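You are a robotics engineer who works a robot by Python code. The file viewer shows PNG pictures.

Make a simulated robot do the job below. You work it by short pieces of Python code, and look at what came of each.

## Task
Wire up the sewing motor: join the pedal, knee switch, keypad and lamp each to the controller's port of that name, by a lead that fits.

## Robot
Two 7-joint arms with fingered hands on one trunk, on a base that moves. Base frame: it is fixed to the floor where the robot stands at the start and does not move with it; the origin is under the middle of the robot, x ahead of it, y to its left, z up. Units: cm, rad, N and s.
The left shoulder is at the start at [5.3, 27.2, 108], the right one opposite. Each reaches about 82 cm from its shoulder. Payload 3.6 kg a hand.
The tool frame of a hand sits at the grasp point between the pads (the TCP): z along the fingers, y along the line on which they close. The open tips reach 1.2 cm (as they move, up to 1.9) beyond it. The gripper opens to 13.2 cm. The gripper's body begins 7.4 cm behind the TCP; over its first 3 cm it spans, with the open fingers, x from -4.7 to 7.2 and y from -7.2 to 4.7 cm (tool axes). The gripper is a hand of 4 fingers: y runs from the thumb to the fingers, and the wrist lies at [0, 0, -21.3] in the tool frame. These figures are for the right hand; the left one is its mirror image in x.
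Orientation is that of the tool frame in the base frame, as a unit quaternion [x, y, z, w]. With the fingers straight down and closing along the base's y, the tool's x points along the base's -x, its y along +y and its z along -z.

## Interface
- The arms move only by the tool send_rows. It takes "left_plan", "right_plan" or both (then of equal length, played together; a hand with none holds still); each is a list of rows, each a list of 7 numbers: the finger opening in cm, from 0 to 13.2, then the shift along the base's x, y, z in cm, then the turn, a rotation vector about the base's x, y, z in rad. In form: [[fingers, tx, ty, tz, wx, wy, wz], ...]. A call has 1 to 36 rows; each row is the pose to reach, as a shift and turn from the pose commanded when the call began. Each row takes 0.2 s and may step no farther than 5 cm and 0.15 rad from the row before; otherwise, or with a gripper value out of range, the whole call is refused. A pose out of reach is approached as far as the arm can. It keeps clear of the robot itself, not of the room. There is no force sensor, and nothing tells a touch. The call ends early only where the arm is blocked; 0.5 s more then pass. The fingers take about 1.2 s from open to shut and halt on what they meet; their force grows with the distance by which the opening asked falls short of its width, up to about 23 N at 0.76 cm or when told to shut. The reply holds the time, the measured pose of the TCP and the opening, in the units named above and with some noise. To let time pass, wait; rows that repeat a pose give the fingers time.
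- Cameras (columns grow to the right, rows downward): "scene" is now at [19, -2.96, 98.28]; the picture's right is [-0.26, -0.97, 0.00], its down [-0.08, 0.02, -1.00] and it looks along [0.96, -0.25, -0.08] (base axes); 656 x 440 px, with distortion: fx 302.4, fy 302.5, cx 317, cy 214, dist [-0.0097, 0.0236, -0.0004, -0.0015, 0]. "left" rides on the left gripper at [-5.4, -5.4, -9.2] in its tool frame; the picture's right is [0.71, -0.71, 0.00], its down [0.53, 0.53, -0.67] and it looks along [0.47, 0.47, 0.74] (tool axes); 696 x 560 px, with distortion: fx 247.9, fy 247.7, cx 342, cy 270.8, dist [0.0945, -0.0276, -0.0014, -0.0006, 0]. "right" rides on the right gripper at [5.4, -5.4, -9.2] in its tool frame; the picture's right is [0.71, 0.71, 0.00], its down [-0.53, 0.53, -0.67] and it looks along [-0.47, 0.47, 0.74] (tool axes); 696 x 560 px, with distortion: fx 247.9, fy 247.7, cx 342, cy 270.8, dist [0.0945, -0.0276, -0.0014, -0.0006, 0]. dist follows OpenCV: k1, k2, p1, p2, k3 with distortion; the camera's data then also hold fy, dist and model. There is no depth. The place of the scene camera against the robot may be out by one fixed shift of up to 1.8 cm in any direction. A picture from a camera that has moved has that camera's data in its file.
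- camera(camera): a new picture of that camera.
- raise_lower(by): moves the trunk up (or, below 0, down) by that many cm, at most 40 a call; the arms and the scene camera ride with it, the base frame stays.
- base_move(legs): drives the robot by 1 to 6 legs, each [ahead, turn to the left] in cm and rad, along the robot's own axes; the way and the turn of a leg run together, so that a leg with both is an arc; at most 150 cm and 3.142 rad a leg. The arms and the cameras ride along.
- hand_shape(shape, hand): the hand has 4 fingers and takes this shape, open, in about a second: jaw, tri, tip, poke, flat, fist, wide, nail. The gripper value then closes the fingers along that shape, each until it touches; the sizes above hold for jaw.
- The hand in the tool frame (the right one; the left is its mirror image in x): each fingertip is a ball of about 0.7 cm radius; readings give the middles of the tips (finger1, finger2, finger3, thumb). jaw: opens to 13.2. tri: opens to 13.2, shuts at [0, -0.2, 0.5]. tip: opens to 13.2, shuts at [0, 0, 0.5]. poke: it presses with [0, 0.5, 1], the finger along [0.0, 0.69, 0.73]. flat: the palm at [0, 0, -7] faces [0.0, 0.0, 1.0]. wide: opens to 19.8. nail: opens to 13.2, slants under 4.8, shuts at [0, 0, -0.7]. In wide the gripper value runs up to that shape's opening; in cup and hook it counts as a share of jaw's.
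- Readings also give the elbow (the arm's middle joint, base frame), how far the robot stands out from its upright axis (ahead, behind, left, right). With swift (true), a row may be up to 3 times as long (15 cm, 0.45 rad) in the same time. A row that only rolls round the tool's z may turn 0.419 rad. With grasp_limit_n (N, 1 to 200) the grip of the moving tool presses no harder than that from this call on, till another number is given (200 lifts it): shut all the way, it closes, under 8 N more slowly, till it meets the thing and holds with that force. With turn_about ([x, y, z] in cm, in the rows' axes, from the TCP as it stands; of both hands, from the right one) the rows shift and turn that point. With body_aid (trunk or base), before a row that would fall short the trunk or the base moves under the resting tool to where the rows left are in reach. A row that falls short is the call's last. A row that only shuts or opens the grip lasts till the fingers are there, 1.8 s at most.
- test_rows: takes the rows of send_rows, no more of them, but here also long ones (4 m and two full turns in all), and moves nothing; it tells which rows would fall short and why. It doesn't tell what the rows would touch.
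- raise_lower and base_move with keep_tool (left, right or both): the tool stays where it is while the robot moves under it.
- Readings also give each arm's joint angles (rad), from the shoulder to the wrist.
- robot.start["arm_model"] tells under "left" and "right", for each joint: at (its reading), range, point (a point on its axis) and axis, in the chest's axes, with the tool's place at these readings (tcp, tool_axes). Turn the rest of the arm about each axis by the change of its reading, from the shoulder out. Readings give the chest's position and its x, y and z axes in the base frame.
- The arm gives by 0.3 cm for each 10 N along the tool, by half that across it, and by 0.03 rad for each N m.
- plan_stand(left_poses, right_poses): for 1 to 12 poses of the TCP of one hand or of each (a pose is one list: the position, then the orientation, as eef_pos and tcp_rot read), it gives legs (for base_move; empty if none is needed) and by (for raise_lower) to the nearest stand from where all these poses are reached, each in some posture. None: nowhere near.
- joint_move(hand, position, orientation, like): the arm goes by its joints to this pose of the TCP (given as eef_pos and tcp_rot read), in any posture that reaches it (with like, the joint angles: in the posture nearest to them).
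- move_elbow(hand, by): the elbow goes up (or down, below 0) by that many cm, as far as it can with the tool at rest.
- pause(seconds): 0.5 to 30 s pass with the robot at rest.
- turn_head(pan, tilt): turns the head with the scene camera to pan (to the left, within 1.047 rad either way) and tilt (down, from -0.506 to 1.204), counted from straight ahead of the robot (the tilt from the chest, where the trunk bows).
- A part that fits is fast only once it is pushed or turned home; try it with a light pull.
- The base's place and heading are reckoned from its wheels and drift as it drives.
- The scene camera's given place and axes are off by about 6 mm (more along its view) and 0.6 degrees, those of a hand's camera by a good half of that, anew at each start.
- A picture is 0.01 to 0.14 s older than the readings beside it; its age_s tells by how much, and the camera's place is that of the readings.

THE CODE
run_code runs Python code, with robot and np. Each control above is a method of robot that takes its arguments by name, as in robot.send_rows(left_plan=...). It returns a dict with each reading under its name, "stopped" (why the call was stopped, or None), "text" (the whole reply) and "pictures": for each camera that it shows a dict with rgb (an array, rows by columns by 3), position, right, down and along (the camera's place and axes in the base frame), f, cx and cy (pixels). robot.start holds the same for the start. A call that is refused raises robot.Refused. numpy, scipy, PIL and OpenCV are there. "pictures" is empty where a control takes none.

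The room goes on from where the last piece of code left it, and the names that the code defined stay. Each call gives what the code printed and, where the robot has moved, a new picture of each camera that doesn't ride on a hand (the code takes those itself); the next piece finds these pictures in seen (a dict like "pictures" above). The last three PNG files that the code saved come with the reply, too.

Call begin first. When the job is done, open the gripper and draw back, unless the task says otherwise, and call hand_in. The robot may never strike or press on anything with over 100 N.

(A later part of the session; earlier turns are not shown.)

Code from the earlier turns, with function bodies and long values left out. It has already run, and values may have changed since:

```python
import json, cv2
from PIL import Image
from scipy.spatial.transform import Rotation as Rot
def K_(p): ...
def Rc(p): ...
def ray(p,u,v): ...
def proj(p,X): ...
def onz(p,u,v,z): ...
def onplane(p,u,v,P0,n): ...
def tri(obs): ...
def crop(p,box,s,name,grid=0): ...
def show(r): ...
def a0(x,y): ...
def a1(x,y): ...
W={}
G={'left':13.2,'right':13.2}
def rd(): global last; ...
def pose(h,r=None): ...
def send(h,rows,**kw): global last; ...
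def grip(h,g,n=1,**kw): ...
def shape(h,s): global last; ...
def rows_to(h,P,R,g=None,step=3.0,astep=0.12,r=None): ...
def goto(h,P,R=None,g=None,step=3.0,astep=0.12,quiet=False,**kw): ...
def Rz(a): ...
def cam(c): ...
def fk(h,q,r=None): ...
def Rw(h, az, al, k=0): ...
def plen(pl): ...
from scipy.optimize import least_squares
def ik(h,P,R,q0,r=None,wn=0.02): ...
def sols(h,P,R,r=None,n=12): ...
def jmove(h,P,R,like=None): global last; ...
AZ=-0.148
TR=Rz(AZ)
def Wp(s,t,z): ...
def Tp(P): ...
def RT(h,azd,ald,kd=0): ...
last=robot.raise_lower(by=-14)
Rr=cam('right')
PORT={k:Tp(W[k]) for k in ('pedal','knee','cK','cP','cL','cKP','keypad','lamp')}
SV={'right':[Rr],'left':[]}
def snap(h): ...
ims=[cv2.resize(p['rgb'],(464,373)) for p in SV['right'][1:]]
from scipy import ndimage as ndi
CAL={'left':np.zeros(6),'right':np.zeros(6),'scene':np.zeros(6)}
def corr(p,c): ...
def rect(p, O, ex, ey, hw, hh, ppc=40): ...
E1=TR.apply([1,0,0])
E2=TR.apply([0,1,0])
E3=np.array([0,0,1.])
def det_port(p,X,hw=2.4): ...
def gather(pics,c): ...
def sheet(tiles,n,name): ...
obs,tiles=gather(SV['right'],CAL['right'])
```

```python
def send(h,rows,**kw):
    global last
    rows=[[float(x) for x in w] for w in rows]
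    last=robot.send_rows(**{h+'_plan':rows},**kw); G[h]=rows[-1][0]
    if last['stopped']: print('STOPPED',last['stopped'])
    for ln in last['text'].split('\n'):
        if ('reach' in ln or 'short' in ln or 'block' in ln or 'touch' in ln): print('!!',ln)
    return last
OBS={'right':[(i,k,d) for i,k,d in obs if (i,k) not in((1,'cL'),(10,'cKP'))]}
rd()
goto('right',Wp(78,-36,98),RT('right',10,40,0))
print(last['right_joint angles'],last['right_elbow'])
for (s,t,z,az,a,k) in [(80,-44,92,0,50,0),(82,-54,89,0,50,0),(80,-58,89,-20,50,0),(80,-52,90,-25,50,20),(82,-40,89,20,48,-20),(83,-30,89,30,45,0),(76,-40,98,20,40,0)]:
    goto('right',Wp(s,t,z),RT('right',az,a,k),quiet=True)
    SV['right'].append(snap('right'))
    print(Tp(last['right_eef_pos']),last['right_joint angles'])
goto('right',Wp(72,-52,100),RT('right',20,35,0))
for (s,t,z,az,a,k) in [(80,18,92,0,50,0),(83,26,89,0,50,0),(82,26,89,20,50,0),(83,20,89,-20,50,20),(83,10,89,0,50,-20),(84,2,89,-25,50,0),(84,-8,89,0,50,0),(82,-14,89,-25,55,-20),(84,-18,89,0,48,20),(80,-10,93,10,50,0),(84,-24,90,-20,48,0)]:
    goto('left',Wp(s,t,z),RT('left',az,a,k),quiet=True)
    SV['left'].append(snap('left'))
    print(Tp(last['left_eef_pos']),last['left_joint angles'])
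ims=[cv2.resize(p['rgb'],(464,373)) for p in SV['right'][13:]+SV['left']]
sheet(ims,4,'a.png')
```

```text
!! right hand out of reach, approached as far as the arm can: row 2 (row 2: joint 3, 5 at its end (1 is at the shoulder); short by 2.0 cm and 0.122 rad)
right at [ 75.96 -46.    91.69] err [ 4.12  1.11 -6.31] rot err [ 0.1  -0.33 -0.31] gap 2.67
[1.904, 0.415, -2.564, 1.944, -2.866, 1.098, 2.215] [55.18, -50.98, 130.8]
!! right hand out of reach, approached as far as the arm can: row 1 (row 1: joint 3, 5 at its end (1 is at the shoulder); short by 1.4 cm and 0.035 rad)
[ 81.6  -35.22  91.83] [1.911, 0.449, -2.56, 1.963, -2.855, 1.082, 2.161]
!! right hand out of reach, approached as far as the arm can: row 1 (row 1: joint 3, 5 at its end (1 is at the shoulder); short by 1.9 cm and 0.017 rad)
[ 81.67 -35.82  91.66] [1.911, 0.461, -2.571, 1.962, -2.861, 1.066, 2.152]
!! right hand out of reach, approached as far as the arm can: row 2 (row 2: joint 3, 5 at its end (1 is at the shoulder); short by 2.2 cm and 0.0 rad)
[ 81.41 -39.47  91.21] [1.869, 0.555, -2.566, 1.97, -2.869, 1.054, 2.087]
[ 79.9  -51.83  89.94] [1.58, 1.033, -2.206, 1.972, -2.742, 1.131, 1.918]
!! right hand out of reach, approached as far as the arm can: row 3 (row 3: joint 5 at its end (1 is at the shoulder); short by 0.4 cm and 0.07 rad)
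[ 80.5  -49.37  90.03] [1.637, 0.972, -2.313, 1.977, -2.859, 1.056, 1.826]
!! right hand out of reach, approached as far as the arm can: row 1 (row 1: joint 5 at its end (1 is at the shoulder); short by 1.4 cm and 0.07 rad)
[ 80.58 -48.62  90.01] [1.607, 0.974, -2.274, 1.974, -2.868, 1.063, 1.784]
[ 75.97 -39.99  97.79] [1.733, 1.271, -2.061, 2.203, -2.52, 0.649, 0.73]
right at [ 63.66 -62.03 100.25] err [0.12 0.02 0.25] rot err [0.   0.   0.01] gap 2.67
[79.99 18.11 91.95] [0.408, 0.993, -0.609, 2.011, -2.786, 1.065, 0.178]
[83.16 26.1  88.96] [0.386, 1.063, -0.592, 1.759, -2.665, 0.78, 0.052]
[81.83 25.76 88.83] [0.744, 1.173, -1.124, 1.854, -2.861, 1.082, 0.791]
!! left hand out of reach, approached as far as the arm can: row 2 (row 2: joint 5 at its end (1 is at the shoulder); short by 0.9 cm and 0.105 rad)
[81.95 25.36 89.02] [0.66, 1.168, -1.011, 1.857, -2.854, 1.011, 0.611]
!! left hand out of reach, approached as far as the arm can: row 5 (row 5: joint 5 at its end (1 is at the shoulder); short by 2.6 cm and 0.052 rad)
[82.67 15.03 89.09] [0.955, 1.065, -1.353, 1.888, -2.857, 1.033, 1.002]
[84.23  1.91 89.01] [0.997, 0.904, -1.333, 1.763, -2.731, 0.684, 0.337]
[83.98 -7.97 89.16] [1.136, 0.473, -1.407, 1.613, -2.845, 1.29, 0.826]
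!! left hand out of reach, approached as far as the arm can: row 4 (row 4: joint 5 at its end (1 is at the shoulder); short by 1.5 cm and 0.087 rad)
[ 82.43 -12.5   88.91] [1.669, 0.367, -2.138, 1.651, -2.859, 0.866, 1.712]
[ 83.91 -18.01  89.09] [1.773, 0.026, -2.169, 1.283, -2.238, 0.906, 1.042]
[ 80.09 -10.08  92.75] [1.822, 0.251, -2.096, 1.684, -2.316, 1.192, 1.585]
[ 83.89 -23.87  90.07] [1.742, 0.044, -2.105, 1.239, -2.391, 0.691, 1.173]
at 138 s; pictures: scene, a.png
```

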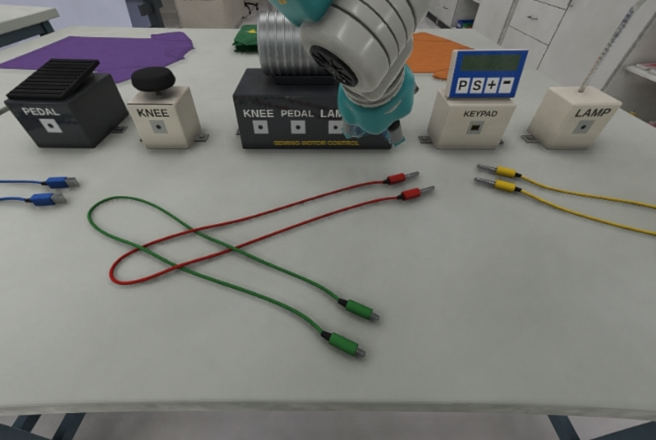

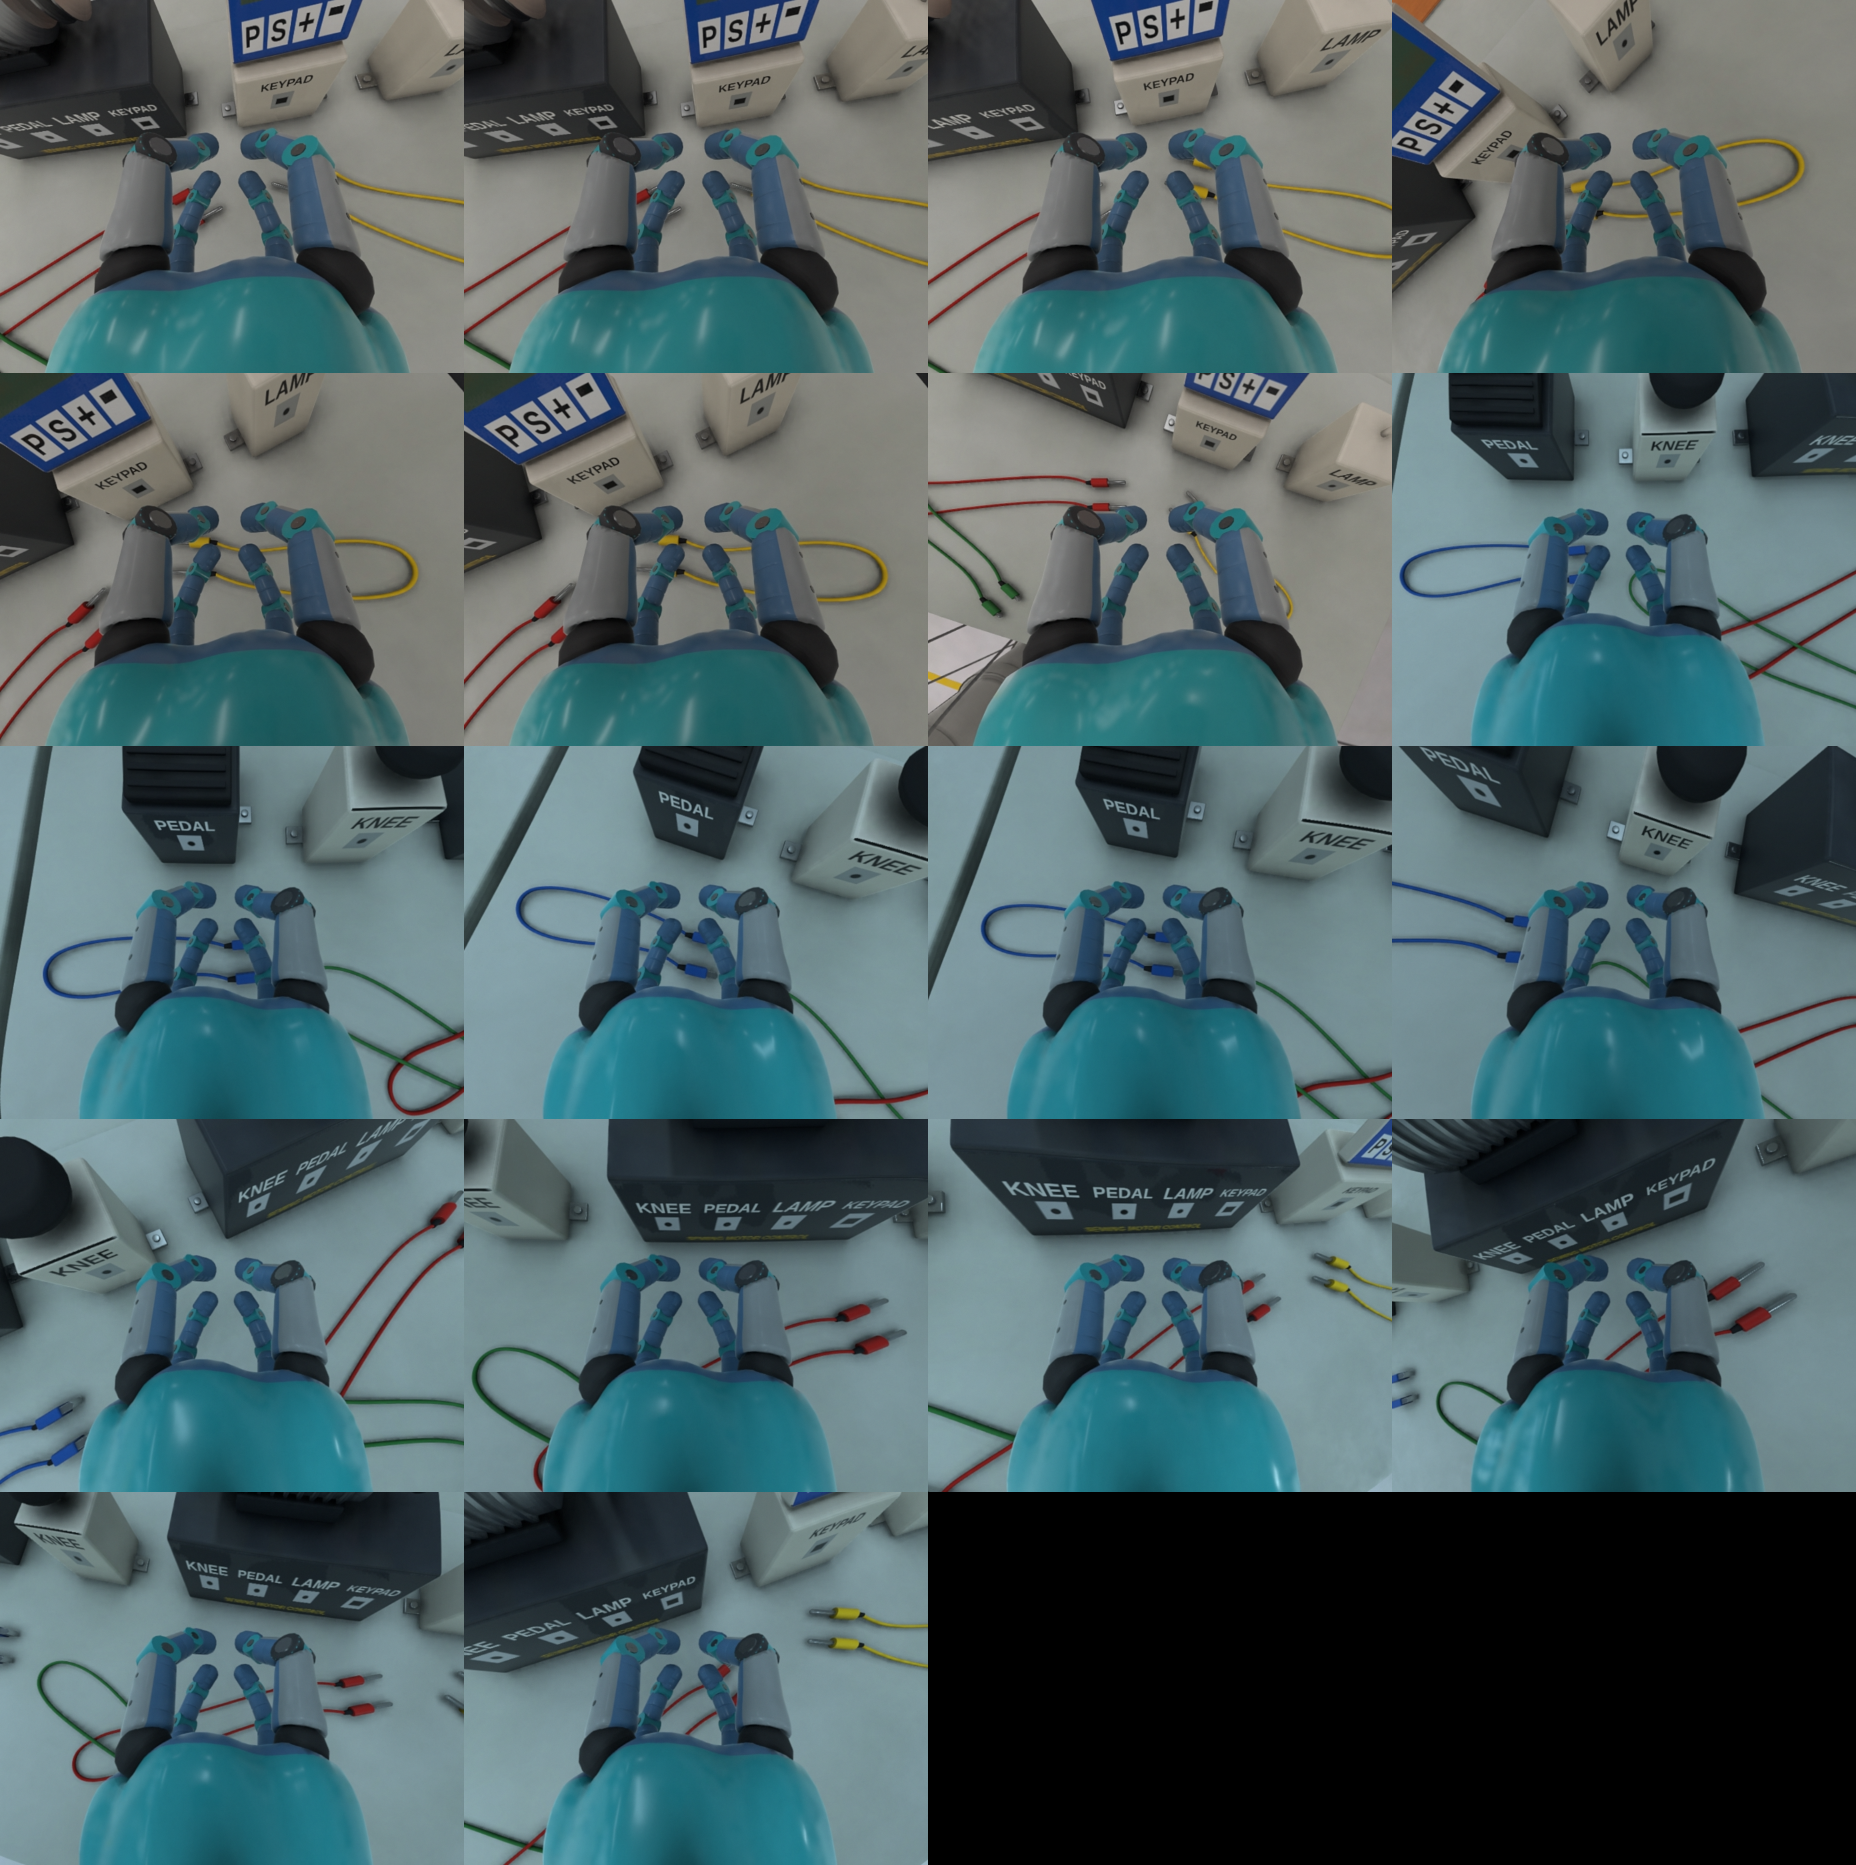

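```python
def bundle(hs,verbose=True):
    names=list(PORT); data=[]
    for h in hs:
        for i,k,d in OBS[h]: data.append((h,i,k,d['uv']))
    pics=sorted(set((h,i) for h,i,_,_ in data)); pi={p:j for j,p in enumerate(pics)}
    P0=np.array([PORT[k] for k in names])
    n0=6*len(hs); n1=n0+3*len(names)
    x0=np.r_[np.concatenate([CAL[h] for h in hs]),P0.ravel(),np.zeros(6*len(pics))]
    by={p:[(names.index(k),uv) for h,i,k,uv in data if (h,i)==p] for p in pics}
    def f(x,raw=False):
        res=[];P=TR.apply(x[n0:n1].reshape(-1,3))
        for p in pics:
            h,i=p; c=x[6*hs.index(h):6*hs.index(h)+6]+x[n1+6*pi[p]:n1+6*pi[p]+6]
            q=corr(SV[h][i],c); idx=[a for a,_ in by[p]]
            res.append((proj(q,P[idx]).reshape(-1,2)-np.array([b for _,b in by[p]])).ravel()/0.25)
        res=np.concatenate(res)
        if raw: return res.reshape(-1,2)*0.25
        return np.r_[res,(x[:n0].reshape(-1,6)/np.array([.4,.4,.5,.01,.01,.01])).ravel(),(x[n0:n1]-P0.ravel())/3,(x[n1:].reshape(-1,6)/np.array([.04,.04,.04,.002,.002,.002])).ravel()]
    s=least_squares(f,x0,loss='soft_l1',f_scale=2.0,x_scale='jac')
    cov=np.linalg.inv(s.jac.T@s.jac); sd=np.sqrt(np.diag(cov))
    for j,h in enumerate(hs): CAL[h]=s.x[6*j:6*j+6]; print(h,np.round(CAL[h],4).tolist(),np.round(sd[6*j:6*j+6],4).tolist())
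    for j,k in enumerate(names): PORT[k]=s.x[n0+3*j:n0+3*j+3]; print(k,np.round(PORT[k],3).tolist(),np.round(sd[n0+3*j:n0+3*j+3],3).tolist())
    r=f(s.x,True); print('rms px',np.sqrt((r**2).mean()),'pose noise',s.x[n1:].reshape(-1,6).std(0).round(4).tolist())
    return [(data_[0],data_[1],data_[2]) for data_ in data],r,s
PORT['pedal']=PORT['pedal']+[0,1.4,0];PORT['knee']=PORT['knee']+[0,1.0,0];PORT['keypad']=PORT['keypad']+[0,-0.9,0];PORT['lamp']=PORT['lamp']+[0,-1.4,0]
def good(k,d):
    if k in('cKP','keypad'): return 1.2<2*np.sqrt(d['A']/np.pi)<1.35 and d['h']>0.83
    return abs(d['w']-d['h'])<0.07 and 0.58<2*np.sqrt(d['A']/np.pi)<0.85
for it in range(2):
    T=[]
    for h in('right','left'):
        o,t=gather(SV[h],CAL[h]); OBS[h]=[x for x in o if good(x[1],x[2])]; T+=[tt for x,tt in zip(o,t) if x[1] in('pedal','lamp','knee')]
    _,res,s=bundle(['right','left'])
sheet(T,10,'a.png')
for k in PORT: print(k,np.round([2*np.sqrt(d['A']/np.pi) for h in OBS for i,kk,d in OBS[h] if kk==k],2))
```

```text
right [-0.1558, 0.2149, 0.396, -0.0043, 0.003, -0.002] [0.0686, 0.0597, 0.0928, 0.0021, 0.0014, 0.0015]
left [0.2042, 0.2491, -0.5067, -0.001, 0.0035, 0.0001] [0.2102, 0.2022, 0.2335, 0.0081, 0.0082, 0.0065]
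pedal [92.619, 30.788, 84.316] [3.0, 3.0, 3.0]
knee [92.097, 11.925, 84.432] [0.099, 0.099, 0.104]
cK [92.126, -5.494, 84.391] [0.097, 0.08, 0.098]
cP [92.113, -11.919, 84.403] [0.087, 0.071, 0.09]
cL [92.103, -18.336, 84.412] [0.08, 0.07, 0.085]
cKP [92.1, -24.749, 84.413] [0.075, 0.07, 0.084]
keypad [92.093, -42.163, 84.422] [0.076, 0.069, 0.096]
lamp [92.11, -60.214, 84.396] [0.106, 0.101, 0.132]
rms px 0.060178675421785364 pose noise [0.0237, 0.0337, 0.0433, 0.0015, 0.001, 0.0008]
right [-0.1457, 0.2309, 0.374, -0.0047, 0.0033, -0.0018] [0.0675, 0.058, 0.0902, 0.0021, 0.0014, 0.0014]
left [0.3299, 0.1809, -0.713, -0.0049, -0.0038, 0.0042] [0.1444, 0.1509, 0.1141, 0.0061, 0.004, 0.0023]
pedal [92.619, 30.788, 84.316] [3.0, 3.0, 3.0]
knee [92.051, 11.866, 84.457] [0.087, 0.077, 0.102]
cK [92.101, -5.517, 84.397] [0.092, 0.077, 0.097]
cP [92.088, -11.94, 84.408] [0.081, 0.068, 0.089]
cL [92.076, -18.355, 84.419] [0.074, 0.066, 0.084]
cKP [92.071, -24.769, 84.423] [0.069, 0.066, 0.083]
keypad [92.048, -42.174, 84.439] [0.07, 0.066, 0.093]
lamp [92.049, -60.199, 84.438] [0.103, 0.1, 0.129]
rms px 0.06557729830670853 pose noise [0.0221, 0.0322, 0.0393, 0.0014, 0.001, 0.0009]
pedal []
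knee [0.73 0.73 0.72 0.74 0.7  0.71 0.72 0.72 0.7  0.73 0.74 0.71]
cK [0.77 0.74 0.74 0.74 0.76 0.72 0.76 0.77 0.74 0.74 0.73 0.76 0.76]
cP [0.77 0.75 0.77 0.75 0.75 0.72 0.73 0.75 0.74 0.73 0.72 0.76 0.75 0.74 0.74]
cL [0.66 0.67 0.66 0.66 0.62 0.65 0.67 0.62 0.65 0.64 0.64 0.64 0.66 0.65]
cKP [1.22 1.24 1.26 1.24 1.22 1.22 1.24 1.21 1.22 1.25 1.25 1.25]
keypad [1.24 1.2  1.22 1.25 1.23 1.22 1.21 1.21 1.21 1.21 1.2  1.22 1.21]
lamp [0.64 0.63 0.64 0.65 0.65 0.65]
at 138 s; pictures: a.png
```

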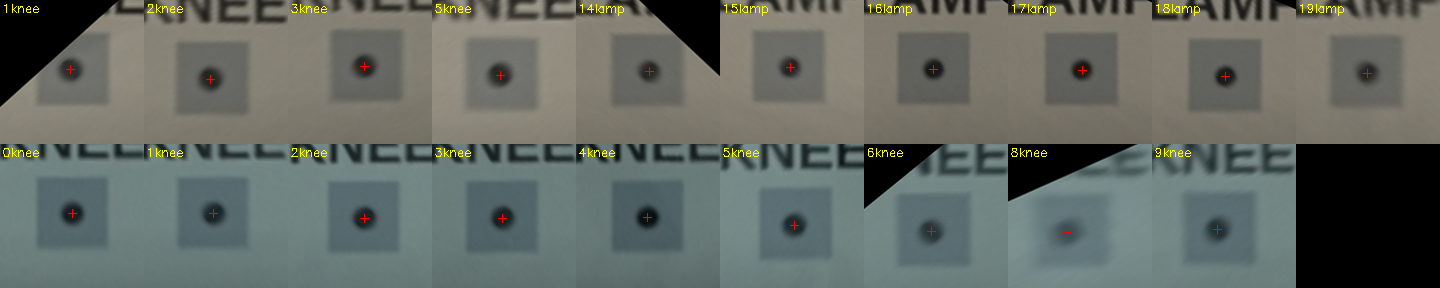

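```python
WB={}
for h,p,pt in (('left',SV['left'][0],(500,175)),('right',SV['right'][19],(150,140))):
    c=p['rgb'][pt[1]-5:pt[1]+5,pt[0]-5:pt[0]+5].reshape(-1,3).mean(0); WB[h]=c.mean()/c; print(h,c)
WB['scene']=np.ones(3)
def wb(p,h):
    if p.get('wb'): return p
    q=dict(p); q['rgb']=np.clip(p['rgb']*WB[h],0,255).astype(np.uint8); q['wb']=True; q['cam']=h; return q
for h in SV: SV[h]=[wb(p,h) for p in SV[h]]
def cam(c): return wb(robot.camera(camera=c)['pictures'][c],c)
PORT['pedal']=np.array([92.07,29.9,84.42])
for it in range(2):
    T=[]
    for h in('right','left'):
        o,t=gather(SV[h],CAL[h]); OBS[h]=[x for x in o if good(x[1],x[2])]; T+=[tt for x,tt in zip(o,t) if h=='left']
    _,res,s=bundle(['right','left'])
sheet(T,10,'a.png')
for k in PORT: print(k,np.round([2*np.sqrt(d['A']/np.pi) for h in OBS for i,kk,d in OBS[h] if kk==k],2))
```

```text
left [116.82 142.21 145.95]
right [151.69 151.68 144.55]
right [-0.1083, 0.2929, 0.3449, -0.0027, 0.0014, -0.0025] [0.0533, 0.0635, 0.0841, 0.0024, 0.0011, 0.0011]
left [0.2522, 0.2482, -0.7996, -0.0041, -0.0017, 0.0042] [0.0587, 0.072, 0.0839, 0.0029, 0.0012, 0.0012]
pedal [91.958, 29.783, 84.592] [0.104, 0.082, 0.139]
knee [91.996, 11.872, 84.535] [0.069, 0.06, 0.087]
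cK [92.029, -5.528, 84.479] [0.061, 0.057, 0.077]
cP [92.029, -11.939, 84.475] [0.06, 0.056, 0.075]
cL [92.03, -18.345, 84.468] [0.06, 0.055, 0.075]
cKP [92.04, -24.757, 84.454] [0.061, 0.055, 0.075]
keypad [92.046, -42.167, 84.437] [0.069, 0.06, 0.09]
lamp [92.007, -60.167, 84.505] [0.104, 0.093, 0.119]
rms px 0.06411077353245082 pose noise [0.0279, 0.0343, 0.0362, 0.0016, 0.0013, 0.0008]
right [-0.1217, 0.2503, 0.3373, -0.0042, 0.0019, -0.0025] [0.0531, 0.055, 0.081, 0.002, 0.001, 0.0011]
left [0.2416, 0.2498, -0.7965, -0.0035, -0.0013, 0.0043] [0.0586, 0.0717, 0.0823, 0.0029, 0.0012, 0.0012]
pedal [91.978, 29.796, 84.574] [0.103, 0.082, 0.137]
knee [92.012, 11.874, 84.522] [0.068, 0.06, 0.085]
cK [92.037, -5.53, 84.481] [0.06, 0.057, 0.075]
cP [92.036, -11.94, 84.481] [0.059, 0.056, 0.074]
cL [92.034, -18.347, 84.48] [0.059, 0.056, 0.073]
cKP [92.04, -24.755, 84.474] [0.059, 0.055, 0.073]
keypad [92.058, -42.163, 84.45] [0.065, 0.056, 0.083]
lamp [92.065, -60.212, 84.441] [0.098, 0.09, 0.115]
rms px 0.06405861501116278 pose noise [0.028, 0.0346, 0.0402, 0.0016, 0.0013, 0.0008]
pedal [0.73 0.71 0.75 0.74 0.75]
knee [0.73 0.74 0.72 0.74 0.7  0.72 0.73 0.73 0.7  0.72 0.73 0.79 0.72]
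cK [0.77 0.74 0.74 0.74 0.76 0.72 0.76 0.77 0.74 0.75 0.73 0.75 0.77 0.73 0.74 0.74 0.74 0.76 0.73 0.73 0.76]
cP [0.77 0.75 0.77 0.75 0.75 0.71 0.74 0.75 0.73 0.73 0.72 0.76 0.75 0.73 0.74 0.74 0.74 0.73 0.74 0.73 0.73 0.75]
cL [0.66 0.67 0.65 0.66 0.62 0.65 0.67 0.62 0.65 0.64 0.65 0.65 0.66 0.65 0.66 0.65 0.64 0.66 0.65 0.62]
cKP [1.23 1.25 1.26 1.24 1.23 1.21 1.24 1.21 1.22 1.25 1.24 1.25 1.25 1.26 1.21 1.25 1.25 1.24]
keypad [1.23 1.21 1.22 1.23 1.22 1.22 1.22 1.2  1.2  1.21 1.2  1.22 1.23]
lamp [0.64 0.63 0.64 0.64 0.64 0.65]
at 138 s; pictures: a.png
```

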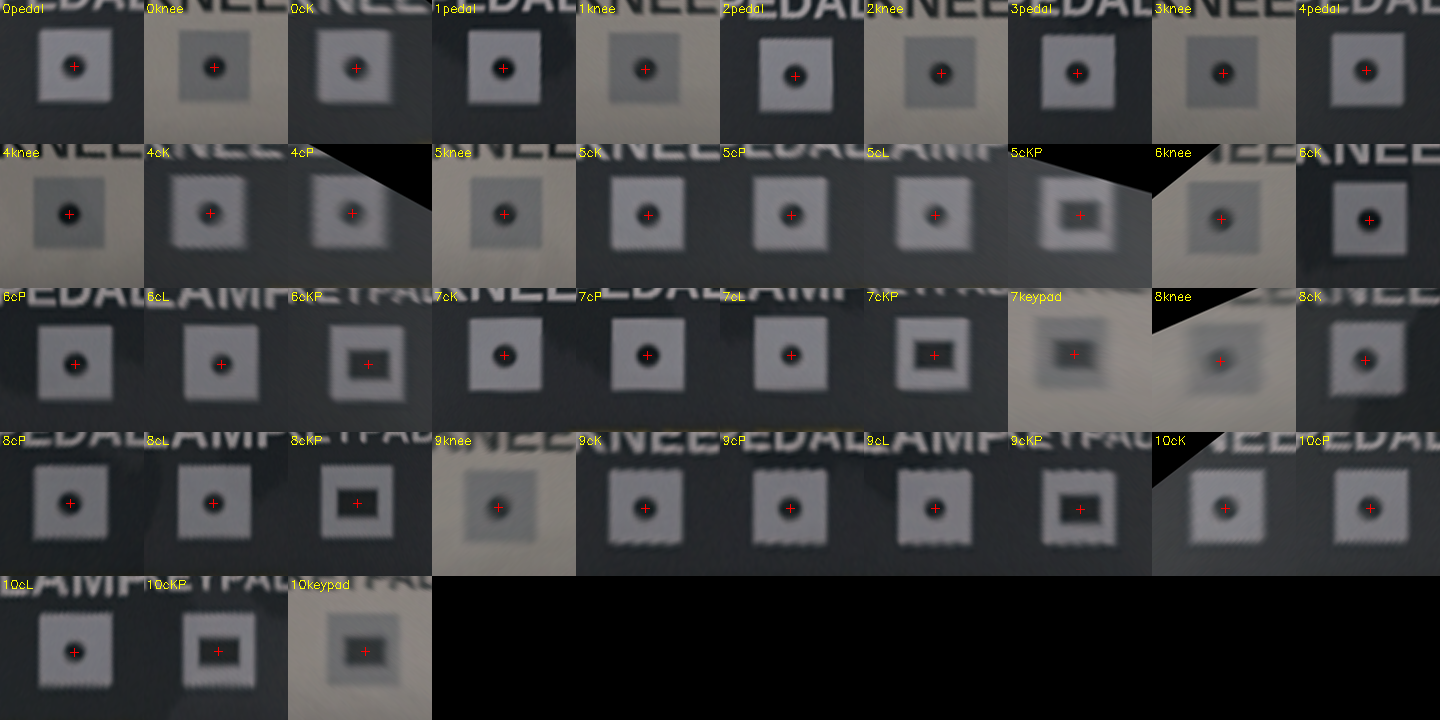

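```python
def snap(h,wait=True):
    global last
    if wait: last=robot.pause(seconds=0.5)
    p=cam(h); q=corr(p,CAL[h]); q['raw']=p; return q
rd()
goto('left',Wp(78,-5,100),RT('left',-15,35,0))
goto('left',Wp(72,12,100),RT('left',-25,30,0))
print(last['left_joint angles'])
YP=[]
for (s,t,z,az,a,g) in [(78,-50,92,60,40,8),(80,-47,87,70,40,8),(78,-52,86.5,80,45,8),(82,-42,88,60,30,8)]:
    goto('right',Wp(s,t,z),RT('right',az,a,0),g=g,quiet=True)
    YP.append(snap('right')); print(Tp(last['right_eef_pos']),last['right_joint angles'],last['right_elbow'])
sheet([p['rgb'] for p in YP],2,'a.png')
sheet([rect(p,Wp(82,-44,80.65),-E2,-E1,6,6,50)[0] for p in YP],2,'b.png')
```

```text
left at [ 76.46 -16.39 100.2 ] err [0.05 0.06 0.2 ] rot err [-0.  0. -0.] gap 2.64
left at [ 72.94   0.95 100.04] err [-0.04 -0.3   0.04] rot err [-0.01  0.   -0.  ] gap 2.64
[1.89, 1.354, -2.154, 2.234, -2.056, 0.597, 0.264]
[ 77.87 -50.06  91.93] [1.166, 1.391, -1.606, 1.621, -0.752, 0.55, -1.929] [36.53, -76.28, 123.26]
[ 80.06 -47.15  86.97] [1.07, 1.175, -1.518, 1.368, -0.714, 0.684, -2.154] [40.89, -74.11, 117.92]
[ 78.18 -51.9   86.51] [0.935, 1.159, -1.365, 1.138, -0.59, 1.0, -2.525] [39.3, -74.49, 115.27]
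[ 81.92 -42.03  87.83] [1.377, 1.065, -1.845, 1.484, -1.016, 0.496, -1.51] [45.8, -70.51, 123.16]
at 149 s; pictures: scene, a.png, b.png
```

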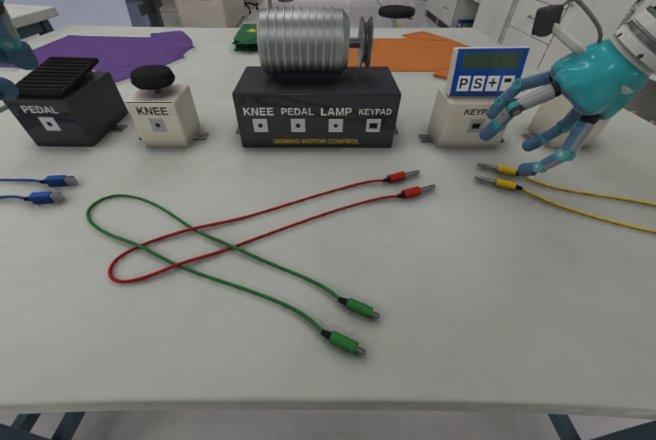

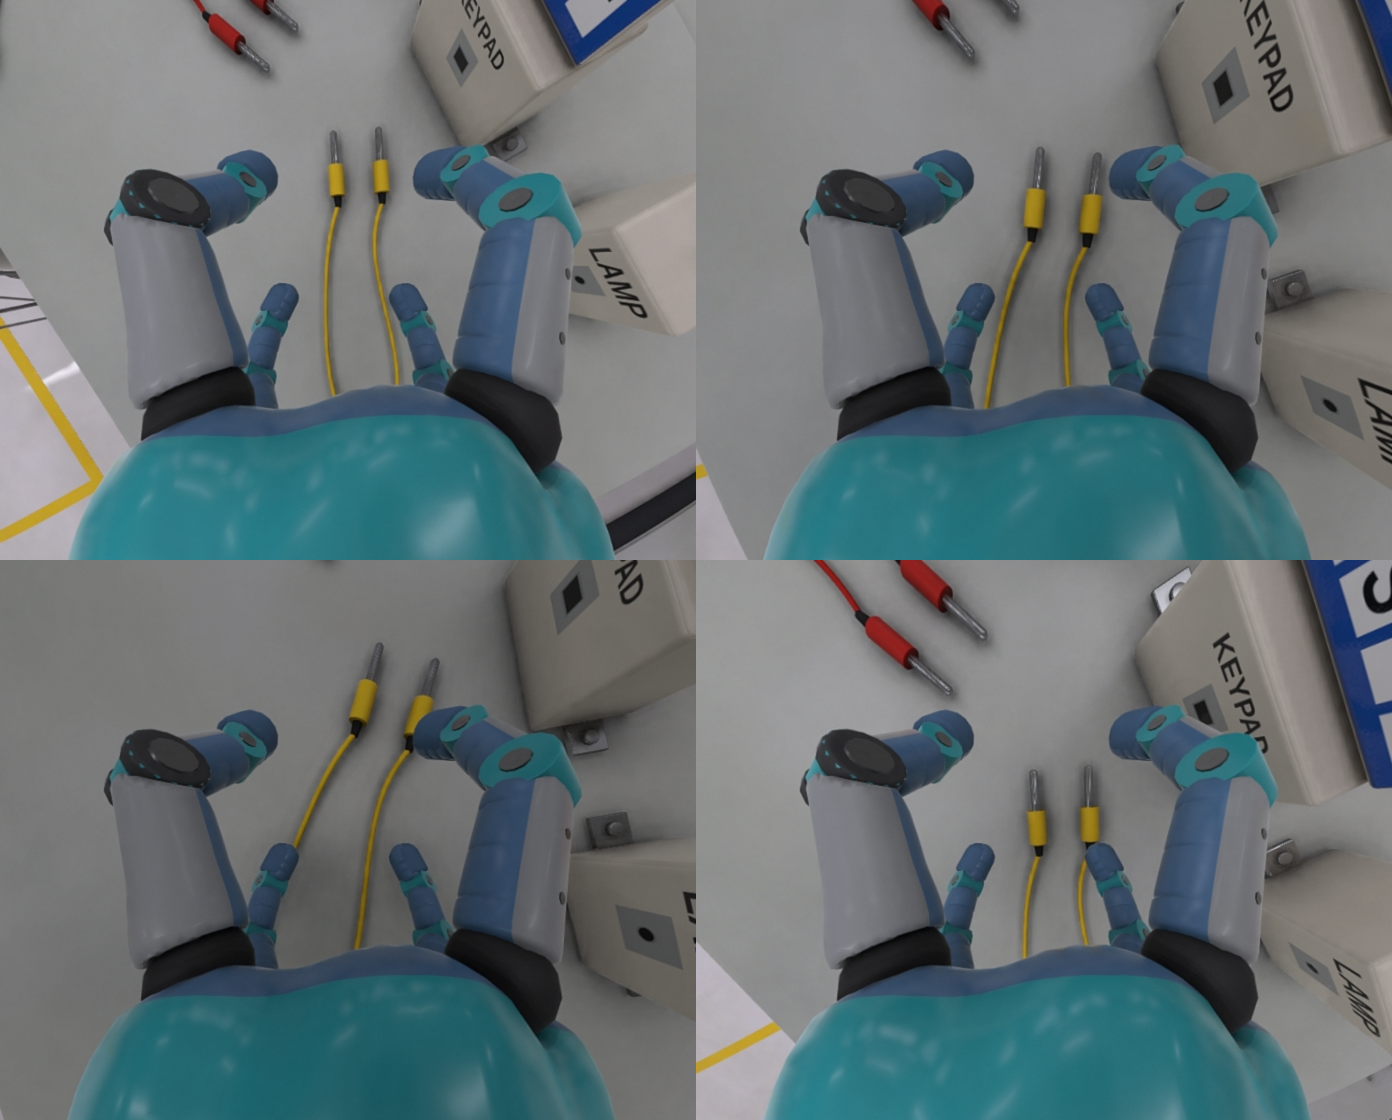

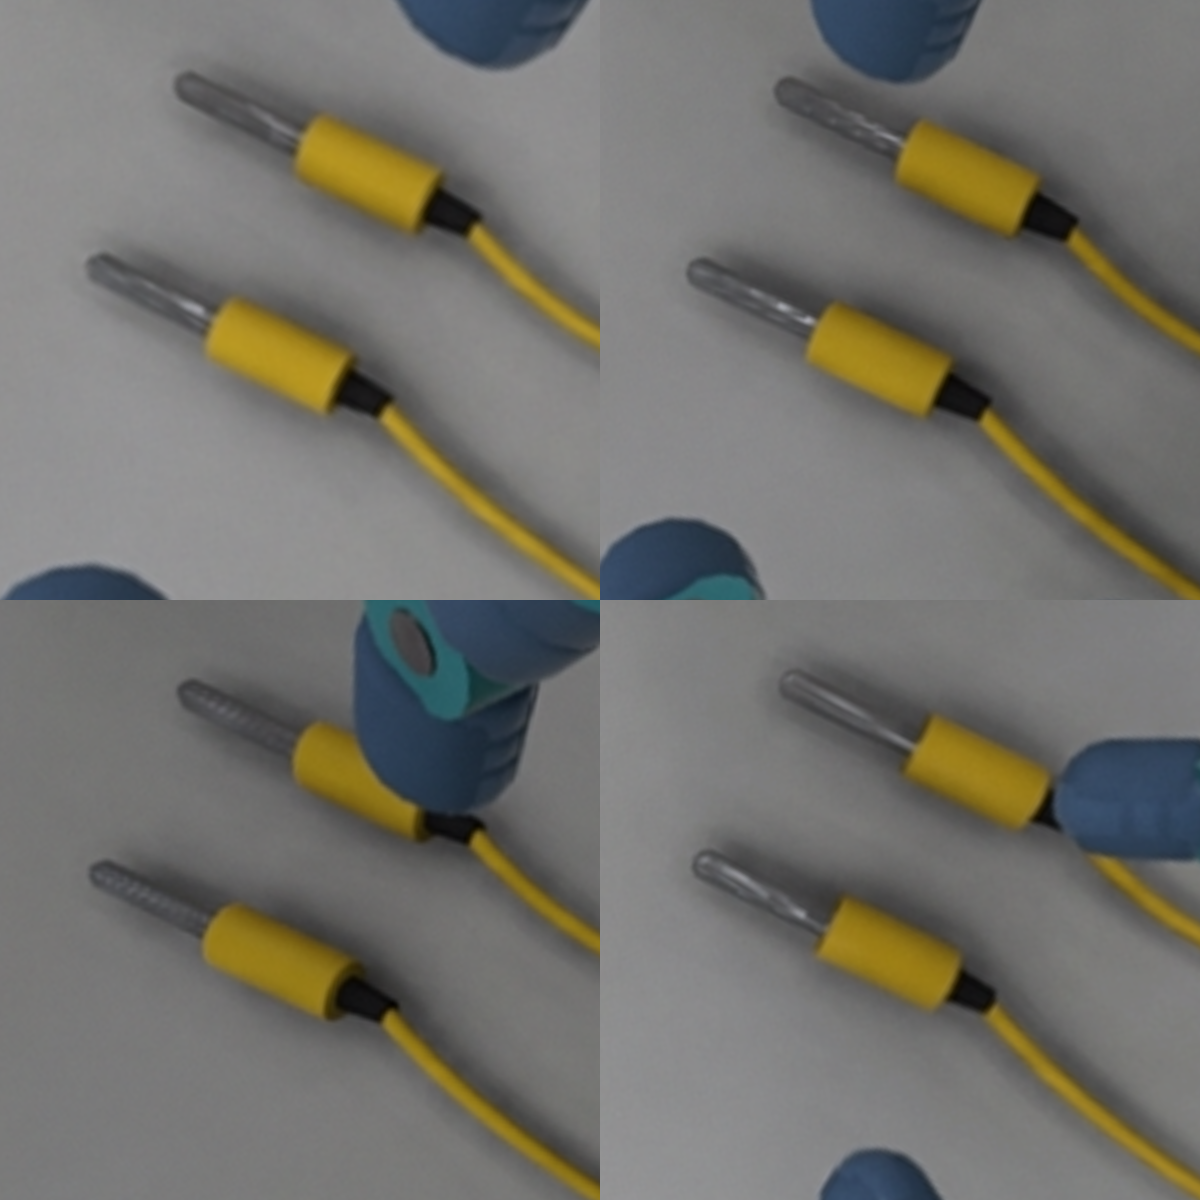

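```python
def chroma(rgb,col):
    f=rgb.astype(np.float32); r,g,b=f[...,0],f[...,1],f[...,2]
    if col=='yellow': return np.minimum(r,g)-b
    if col=='red': return r-np.maximum(g,b)
    if col=='green': return g-np.maximum(r,b)
    if col=='blue': return b-np.maximum(r,g)
def avec(az,el): return np.array([np.cos(az)*np.cos(el),np.sin(az)*np.cos(el),np.sin(el)])
def ring(C,a,r,n=40):
    u=np.cross(a,[0,0,1.]);u/=np.linalg.norm(u);v=np.cross(u,a);th=np.linspace(0,2*np.pi,n,endpoint=False)
    return C+r*(np.outer(np.cos(th),u)+np.outer(np.sin(th),v))
def hull(p,P): return cv2.convexHull(proj(p,P).astype(np.float32))[:,0,:]
def sdist(H,pts):
    # signed distance of points to convex polygon (positive outside)
    A=H.astype(float);B=np.roll(A,-1,0);D=B-A;L=np.linalg.norm(D,axis=1);k=L>1e-6;A,D,L=A[k],D[k],L[k]
    N=np.c_[D[:,1],-D[:,0]]/L[:,None]
    if ((A.mean(0)-A)*N).sum(1).mean()>0: N=-N
    return ((pts[:,None,:]-A[None])*N[None]).sum(2).max(1)
DIM={'yellow':dict(L=2.6,r=0.67,pin=3.0,pr=0.318),'red':dict(L=2.6,r=0.67,pin=3.0,pr=0.318)}
def body_pts(C,a,D): return np.vstack([ring(C+a*D['L']/2,a,D['r']),ring(C-a*D['L']/2,a,D['r'])])
def edge_pts(p,col,C,a,D,pad=5):
    H=hull(p,body_pts(C,a,D)); x0,y0=np.maximum(H.min(0)-12,0).astype(int); x1,y1=(H.max(0)+12).astype(int)
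    sub=p['rgb'][y0:y1,x0:x1]
    if sub.shape[0]<10 or sub.shape[1]<10: return np.zeros((0,2))
    S=4; big=cv2.resize(sub,None,fx=S,fy=S,interpolation=cv2.INTER_CUBIC); ch=chroma(big,col)
    mx=np.percentile(ch[ch>15],80) if (ch>15).sum()>50 else 99
    m=(ch>0.42*mx).astype(np.uint8)
    cs,_=cv2.findContours(m,cv2.RETR_EXTERNAL,cv2.CHAIN_APPROX_NONE)
    if not cs: return np.zeros((0,2))
    f=big.astype(np.float32); occ=((f[...,2]-f[...,0])>18)&(ch<0.2*mx) if col in('yellow','red') else np.zeros(m.shape,bool)
    occ=ndi.binary_dilation(occ,iterations=9)
    P=np.vstack([c[:,0,:] for c in cs]); P=P[~occ[P[:,1],P[:,0]]]
    P=(P+.5)/S-.5+[x0,y0]; P=P[np.abs(sdist(H,P))<pad]
    return P[::2]
def fit_body(pics,col,C,az,el=0,free=(0,1,2,3,4),D=None,its=(8,3,1.5),dims=False,verbose=True):
    D=dict(D or DIM[col]); x=np.r_[C,az,el,D['L'],D['r']].astype(float); free=list(free)+([5,6] if dims else [])
    for pad in its:
        D['L'],D['r']=x[5:7]
        E=[edge_pts(p,col,x[:3],avec(x[3],x[4]),D,pad) for p in pics]
        def f(y):
            z=x.copy(); z[free]=y; B=body_pts(z[:3],avec(z[3],z[4]),dict(L=z[5],r=z[6]))
            return np.concatenate([sdist(hull64(p,B),e) for p,e in zip(pics,E) if len(e)])
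        s=least_squares(f,x[free],loss='soft_l1',f_scale=0.4,diff_step=None,x_scale=1.0); x[free]=s.x
    if verbose: print('fit',np.round(Tp(x[:3]),3).tolist(),'az',round(np.degrees(x[3]-AZ),2),'el',round(np.degrees(x[4]),2),'L,r',np.round(x[5:],3).tolist(),'rms',round(np.sqrt((s.fun**2).mean()),2),[len(e) for e in E])
    return x
def hull64(p,P):
    uv=proj(p,P); return uv[cv2.convexHull(uv.astype(np.float32),returnPoints=False)[:,0]]
def overlay(p,C,a,D,half=45,S=8,extra=(),cen=None):
    c=proj(p,C+a*1.2 if cen is None else cen); x0,y0=int(c[0])-half,int(c[1])-half
    M=np.array([[S,0,(-x0+.5)*S-.5],[0,S,(-y0+.5)*S-.5]]); im=cv2.warpAffine(p['rgb'],M,(2*half*S,2*half*S),flags=cv2.INTER_CUBIC)
    im=np.clip(255*(im/255.)**0.75,0,255).astype(np.uint8)
    def T(uv): return np.round((np.atleast_2d(uv)-[x0,y0]+.5)*S-.5).astype(np.int32)
    F=C+a*D['L']/2; tip=F+a*D['pin']
    pin=np.vstack([ring(F,a,D['pr']),ring(tip-a*D['pr'],a,D['pr']),ring(tip-a*D['pr']*0.3,a,D['pr']*0.71),tip[None]]) if D.get('round',True) else np.vstack([ring(F,a,D['pr']),ring(tip,a,D['pr'])])
    for P in (body_pts(C,a,D),pin): cv2.polylines(im,[T(hull(p,P))],True,(0,255,255),1)
    for X in extra: cv2.drawMarker(im,tuple(int(v) for v in T(proj(p,X))[0]),(255,0,255),cv2.MARKER_CROSS,14,1)
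    for k in range((x0//10+1)*10,x0+2*half,10): cv2.putText(im,str(k),(int((k-x0+.5)*S)-10,22),0,0.35,(255,255,0)); cv2.line(im,(int((k-x0+.5)*S),0),(int((k-x0+.5)*S),9),(255,255,0))
    for k in range((y0//10+1)*10,y0+2*half,10): cv2.putText(im,str(k),(11,int((k-y0+.5)*S)+4),0,0.35,(255,255,0)); cv2.line(im,(0,int((k-y0+.5)*S)),(9,int((k-y0+.5)*S)),(255,255,0))
    return im
y1=fit_body(YP,'yellow',Wp(82+2.5,-44-1.4,80.65),AZ+np.radians(63),dims=True)
y2=fit_body(YP,'yellow',Wp(82-1.1,-44+0.4,80.65),AZ+np.radians(63),dims=True)
sheet([overlay(p,y2[:3],avec(*y2[3:5]),dict(DIM['yellow'],L=y2[5],r=y2[6]),half=55,S=6) for p in YP],2,'a.png')
```

```text
fit [84.41, -45.354, 80.742] az 63.13 el -10.98 L,r [2.368, 0.663] rms 0.69 [171, 213, 134, 68]
fit [80.787, -43.663, 81.051] az 65.3 el -21.73 L,r [2.421, 0.64] rms 0.57 [169, 212, 194, 68]
at 149 s; pictures: a.png
```

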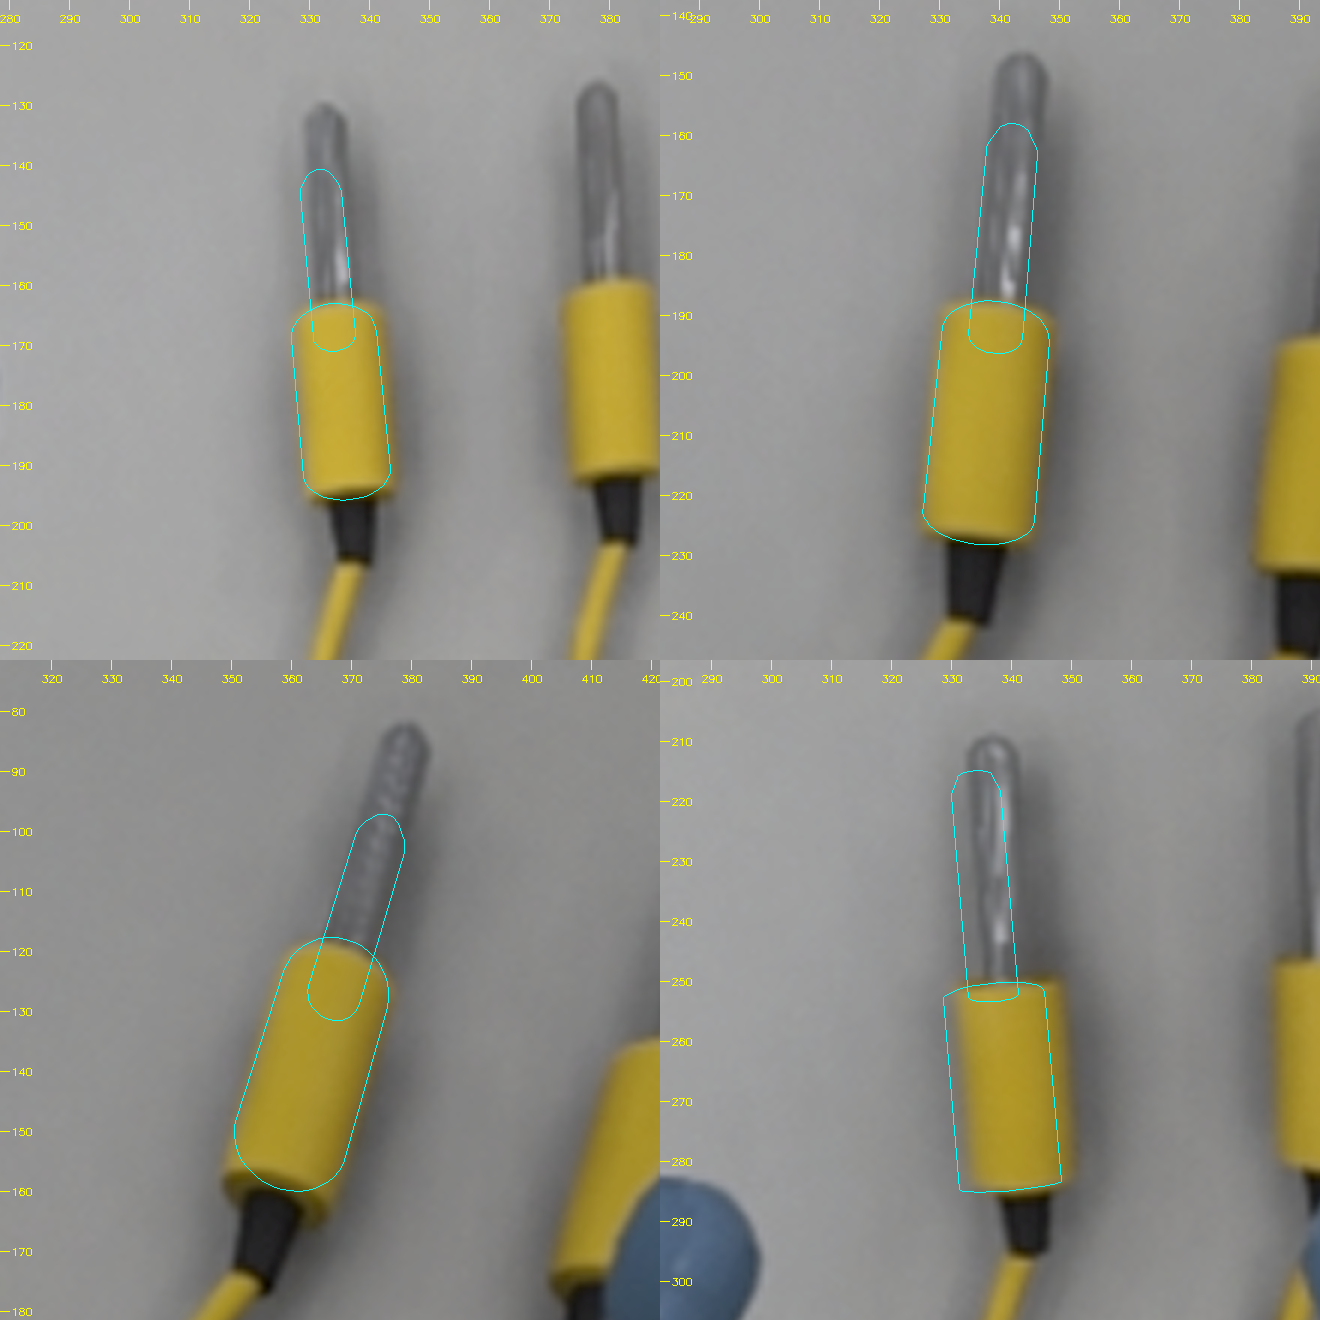

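```python
y1=fit_body(YP,'yellow',Wp(84.45,-45.3,80.65),AZ+np.radians(63),free=(0,1,2,3),dims=True)
y2=fit_body(YP,'yellow',Wp(80.85,-43.6,80.65),AZ+np.radians(63),free=(0,1,2,3),dims=True)
for p in YP:
    x=fit_body([p],'yellow',Wp(80.85,-43.6,80.67),AZ+np.radians(63),free=(0,1,3),dims=True); print('   cam',Tp(p['position']),p['age_s'])
for i in (8,11,12,13,14):
    p=corr(SV['right'][i],CAL['right'])
    try: x=fit_body([p],'yellow',Wp(80.85,-43.6,80.67),AZ+np.radians(63),free=(0,1,3)); print('   cam',i,Tp(p['position']))
    except Exception as e: print(i,e)
for i in (7,10):
    p=corr(SV['left'][i],CAL['left'])
    x=fit_body([p],'yellow',Wp(80.85,-43.6,80.67),AZ+np.radians(63),free=(0,1,3)); print('   camL',i,Tp(p['position']))
for j,p in enumerate(YP):
    for k in ('keypad','lamp'):
        d,_=det_port(p,Wp(*PORT[k]))
        if d: print(j,k,np.round(d['off'],2),d['uv']-proj(p,Wp(*PORT[k])))
```

```text
fit [84.371, -45.381, 80.91] az 64.53 el 0.0 L,r [2.42, 0.659] rms 0.71 [173, 213, 104, 100]
fit [80.786, -43.654, 80.987] az 63.96 el 0.0 L,r [2.423, 0.638] rms 0.48 [169, 212, 170, 66]
fit [80.895, -43.572, 80.67] az 64.06 el 0.0 L,r [2.382, 0.653] rms 0.2 [169]
   cam [ 77.67 -50.26 103.71] 0.034
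fit [80.791, -43.596, 80.67] az 63.98 el 0.0 L,r [2.479, 0.651] rms 0.15 [212]
   cam [ 79.73 -47.27  98.65] 0.038
fit [80.797, -43.552, 80.67] az 64.17 el 0.0 L,r [2.169, 0.649] rms 0.43 [207]
   cam [ 77.64 -53.11  98.  ] 0.042
fit [80.923, -43.768, 80.67] az 63.97 el 0.0 L,r [2.474, 0.646] rms 0.22 [191]
   cam [ 82.76 -40.5   99.33] 0.031
fit [80.974, -43.765, 80.67] az 64.97 el 0.0 L,r [2.6, 0.67] rms 0.47 [165]
   cam 8 [ 83.75 -16.96 102.82]
fit [80.842, -43.74, 80.67] az 65.67 el 0.0 L,r [2.6, 0.67] rms 0.35 [150]
   cam 11 [ 77.85 -34.87 100.44]
fit [80.797, -43.677, 80.67] az 66.5 el 0.0 L,r [2.6, 0.67] rms 0.45 [69]
   cam 12 [ 77.72 -35.36 100.48]
13 need at least one array to concatenate
fit [80.585, -43.696, 80.67] az 52.19 el 0.0 L,r [2.6, 0.67] rms 0.26 [15]
   cam 14 [ 78.04 -36.59 102.7 ]
fit [80.679, -44.594, 80.67] az 65.86 el 0.0 L,r [2.6, 0.67] rms 0.62 [116]
   camL 7 [ 80.03  -9.72 101.1 ]
fit [80.873, -43.764, 80.67] az 64.03 el 0.0 L,r [2.6, 0.67] rms 0.46 [161]
   camL 10 [ 81.9  -23.53 102.6 ]
0 keypad [-0.05 -0.06] [ 0.05 -1.32]
0 lamp [-0.05 -0.07] [ 0.54 -0.49]
1 keypad [-0.12  0.1 ] [-2.09 -0.83]
1 lamp [-0.01  0.12] [-2.53 -1.38]
2 keypad [-0.12  0.19] [-3.56  1.26]
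2 lamp [0.04 0.19] [-4.26 -0.59]
3 lamp [-0.15 -0.06] [ 0.17 -1.09]
at 149 s; pictures: none, as the robot has not moved
```

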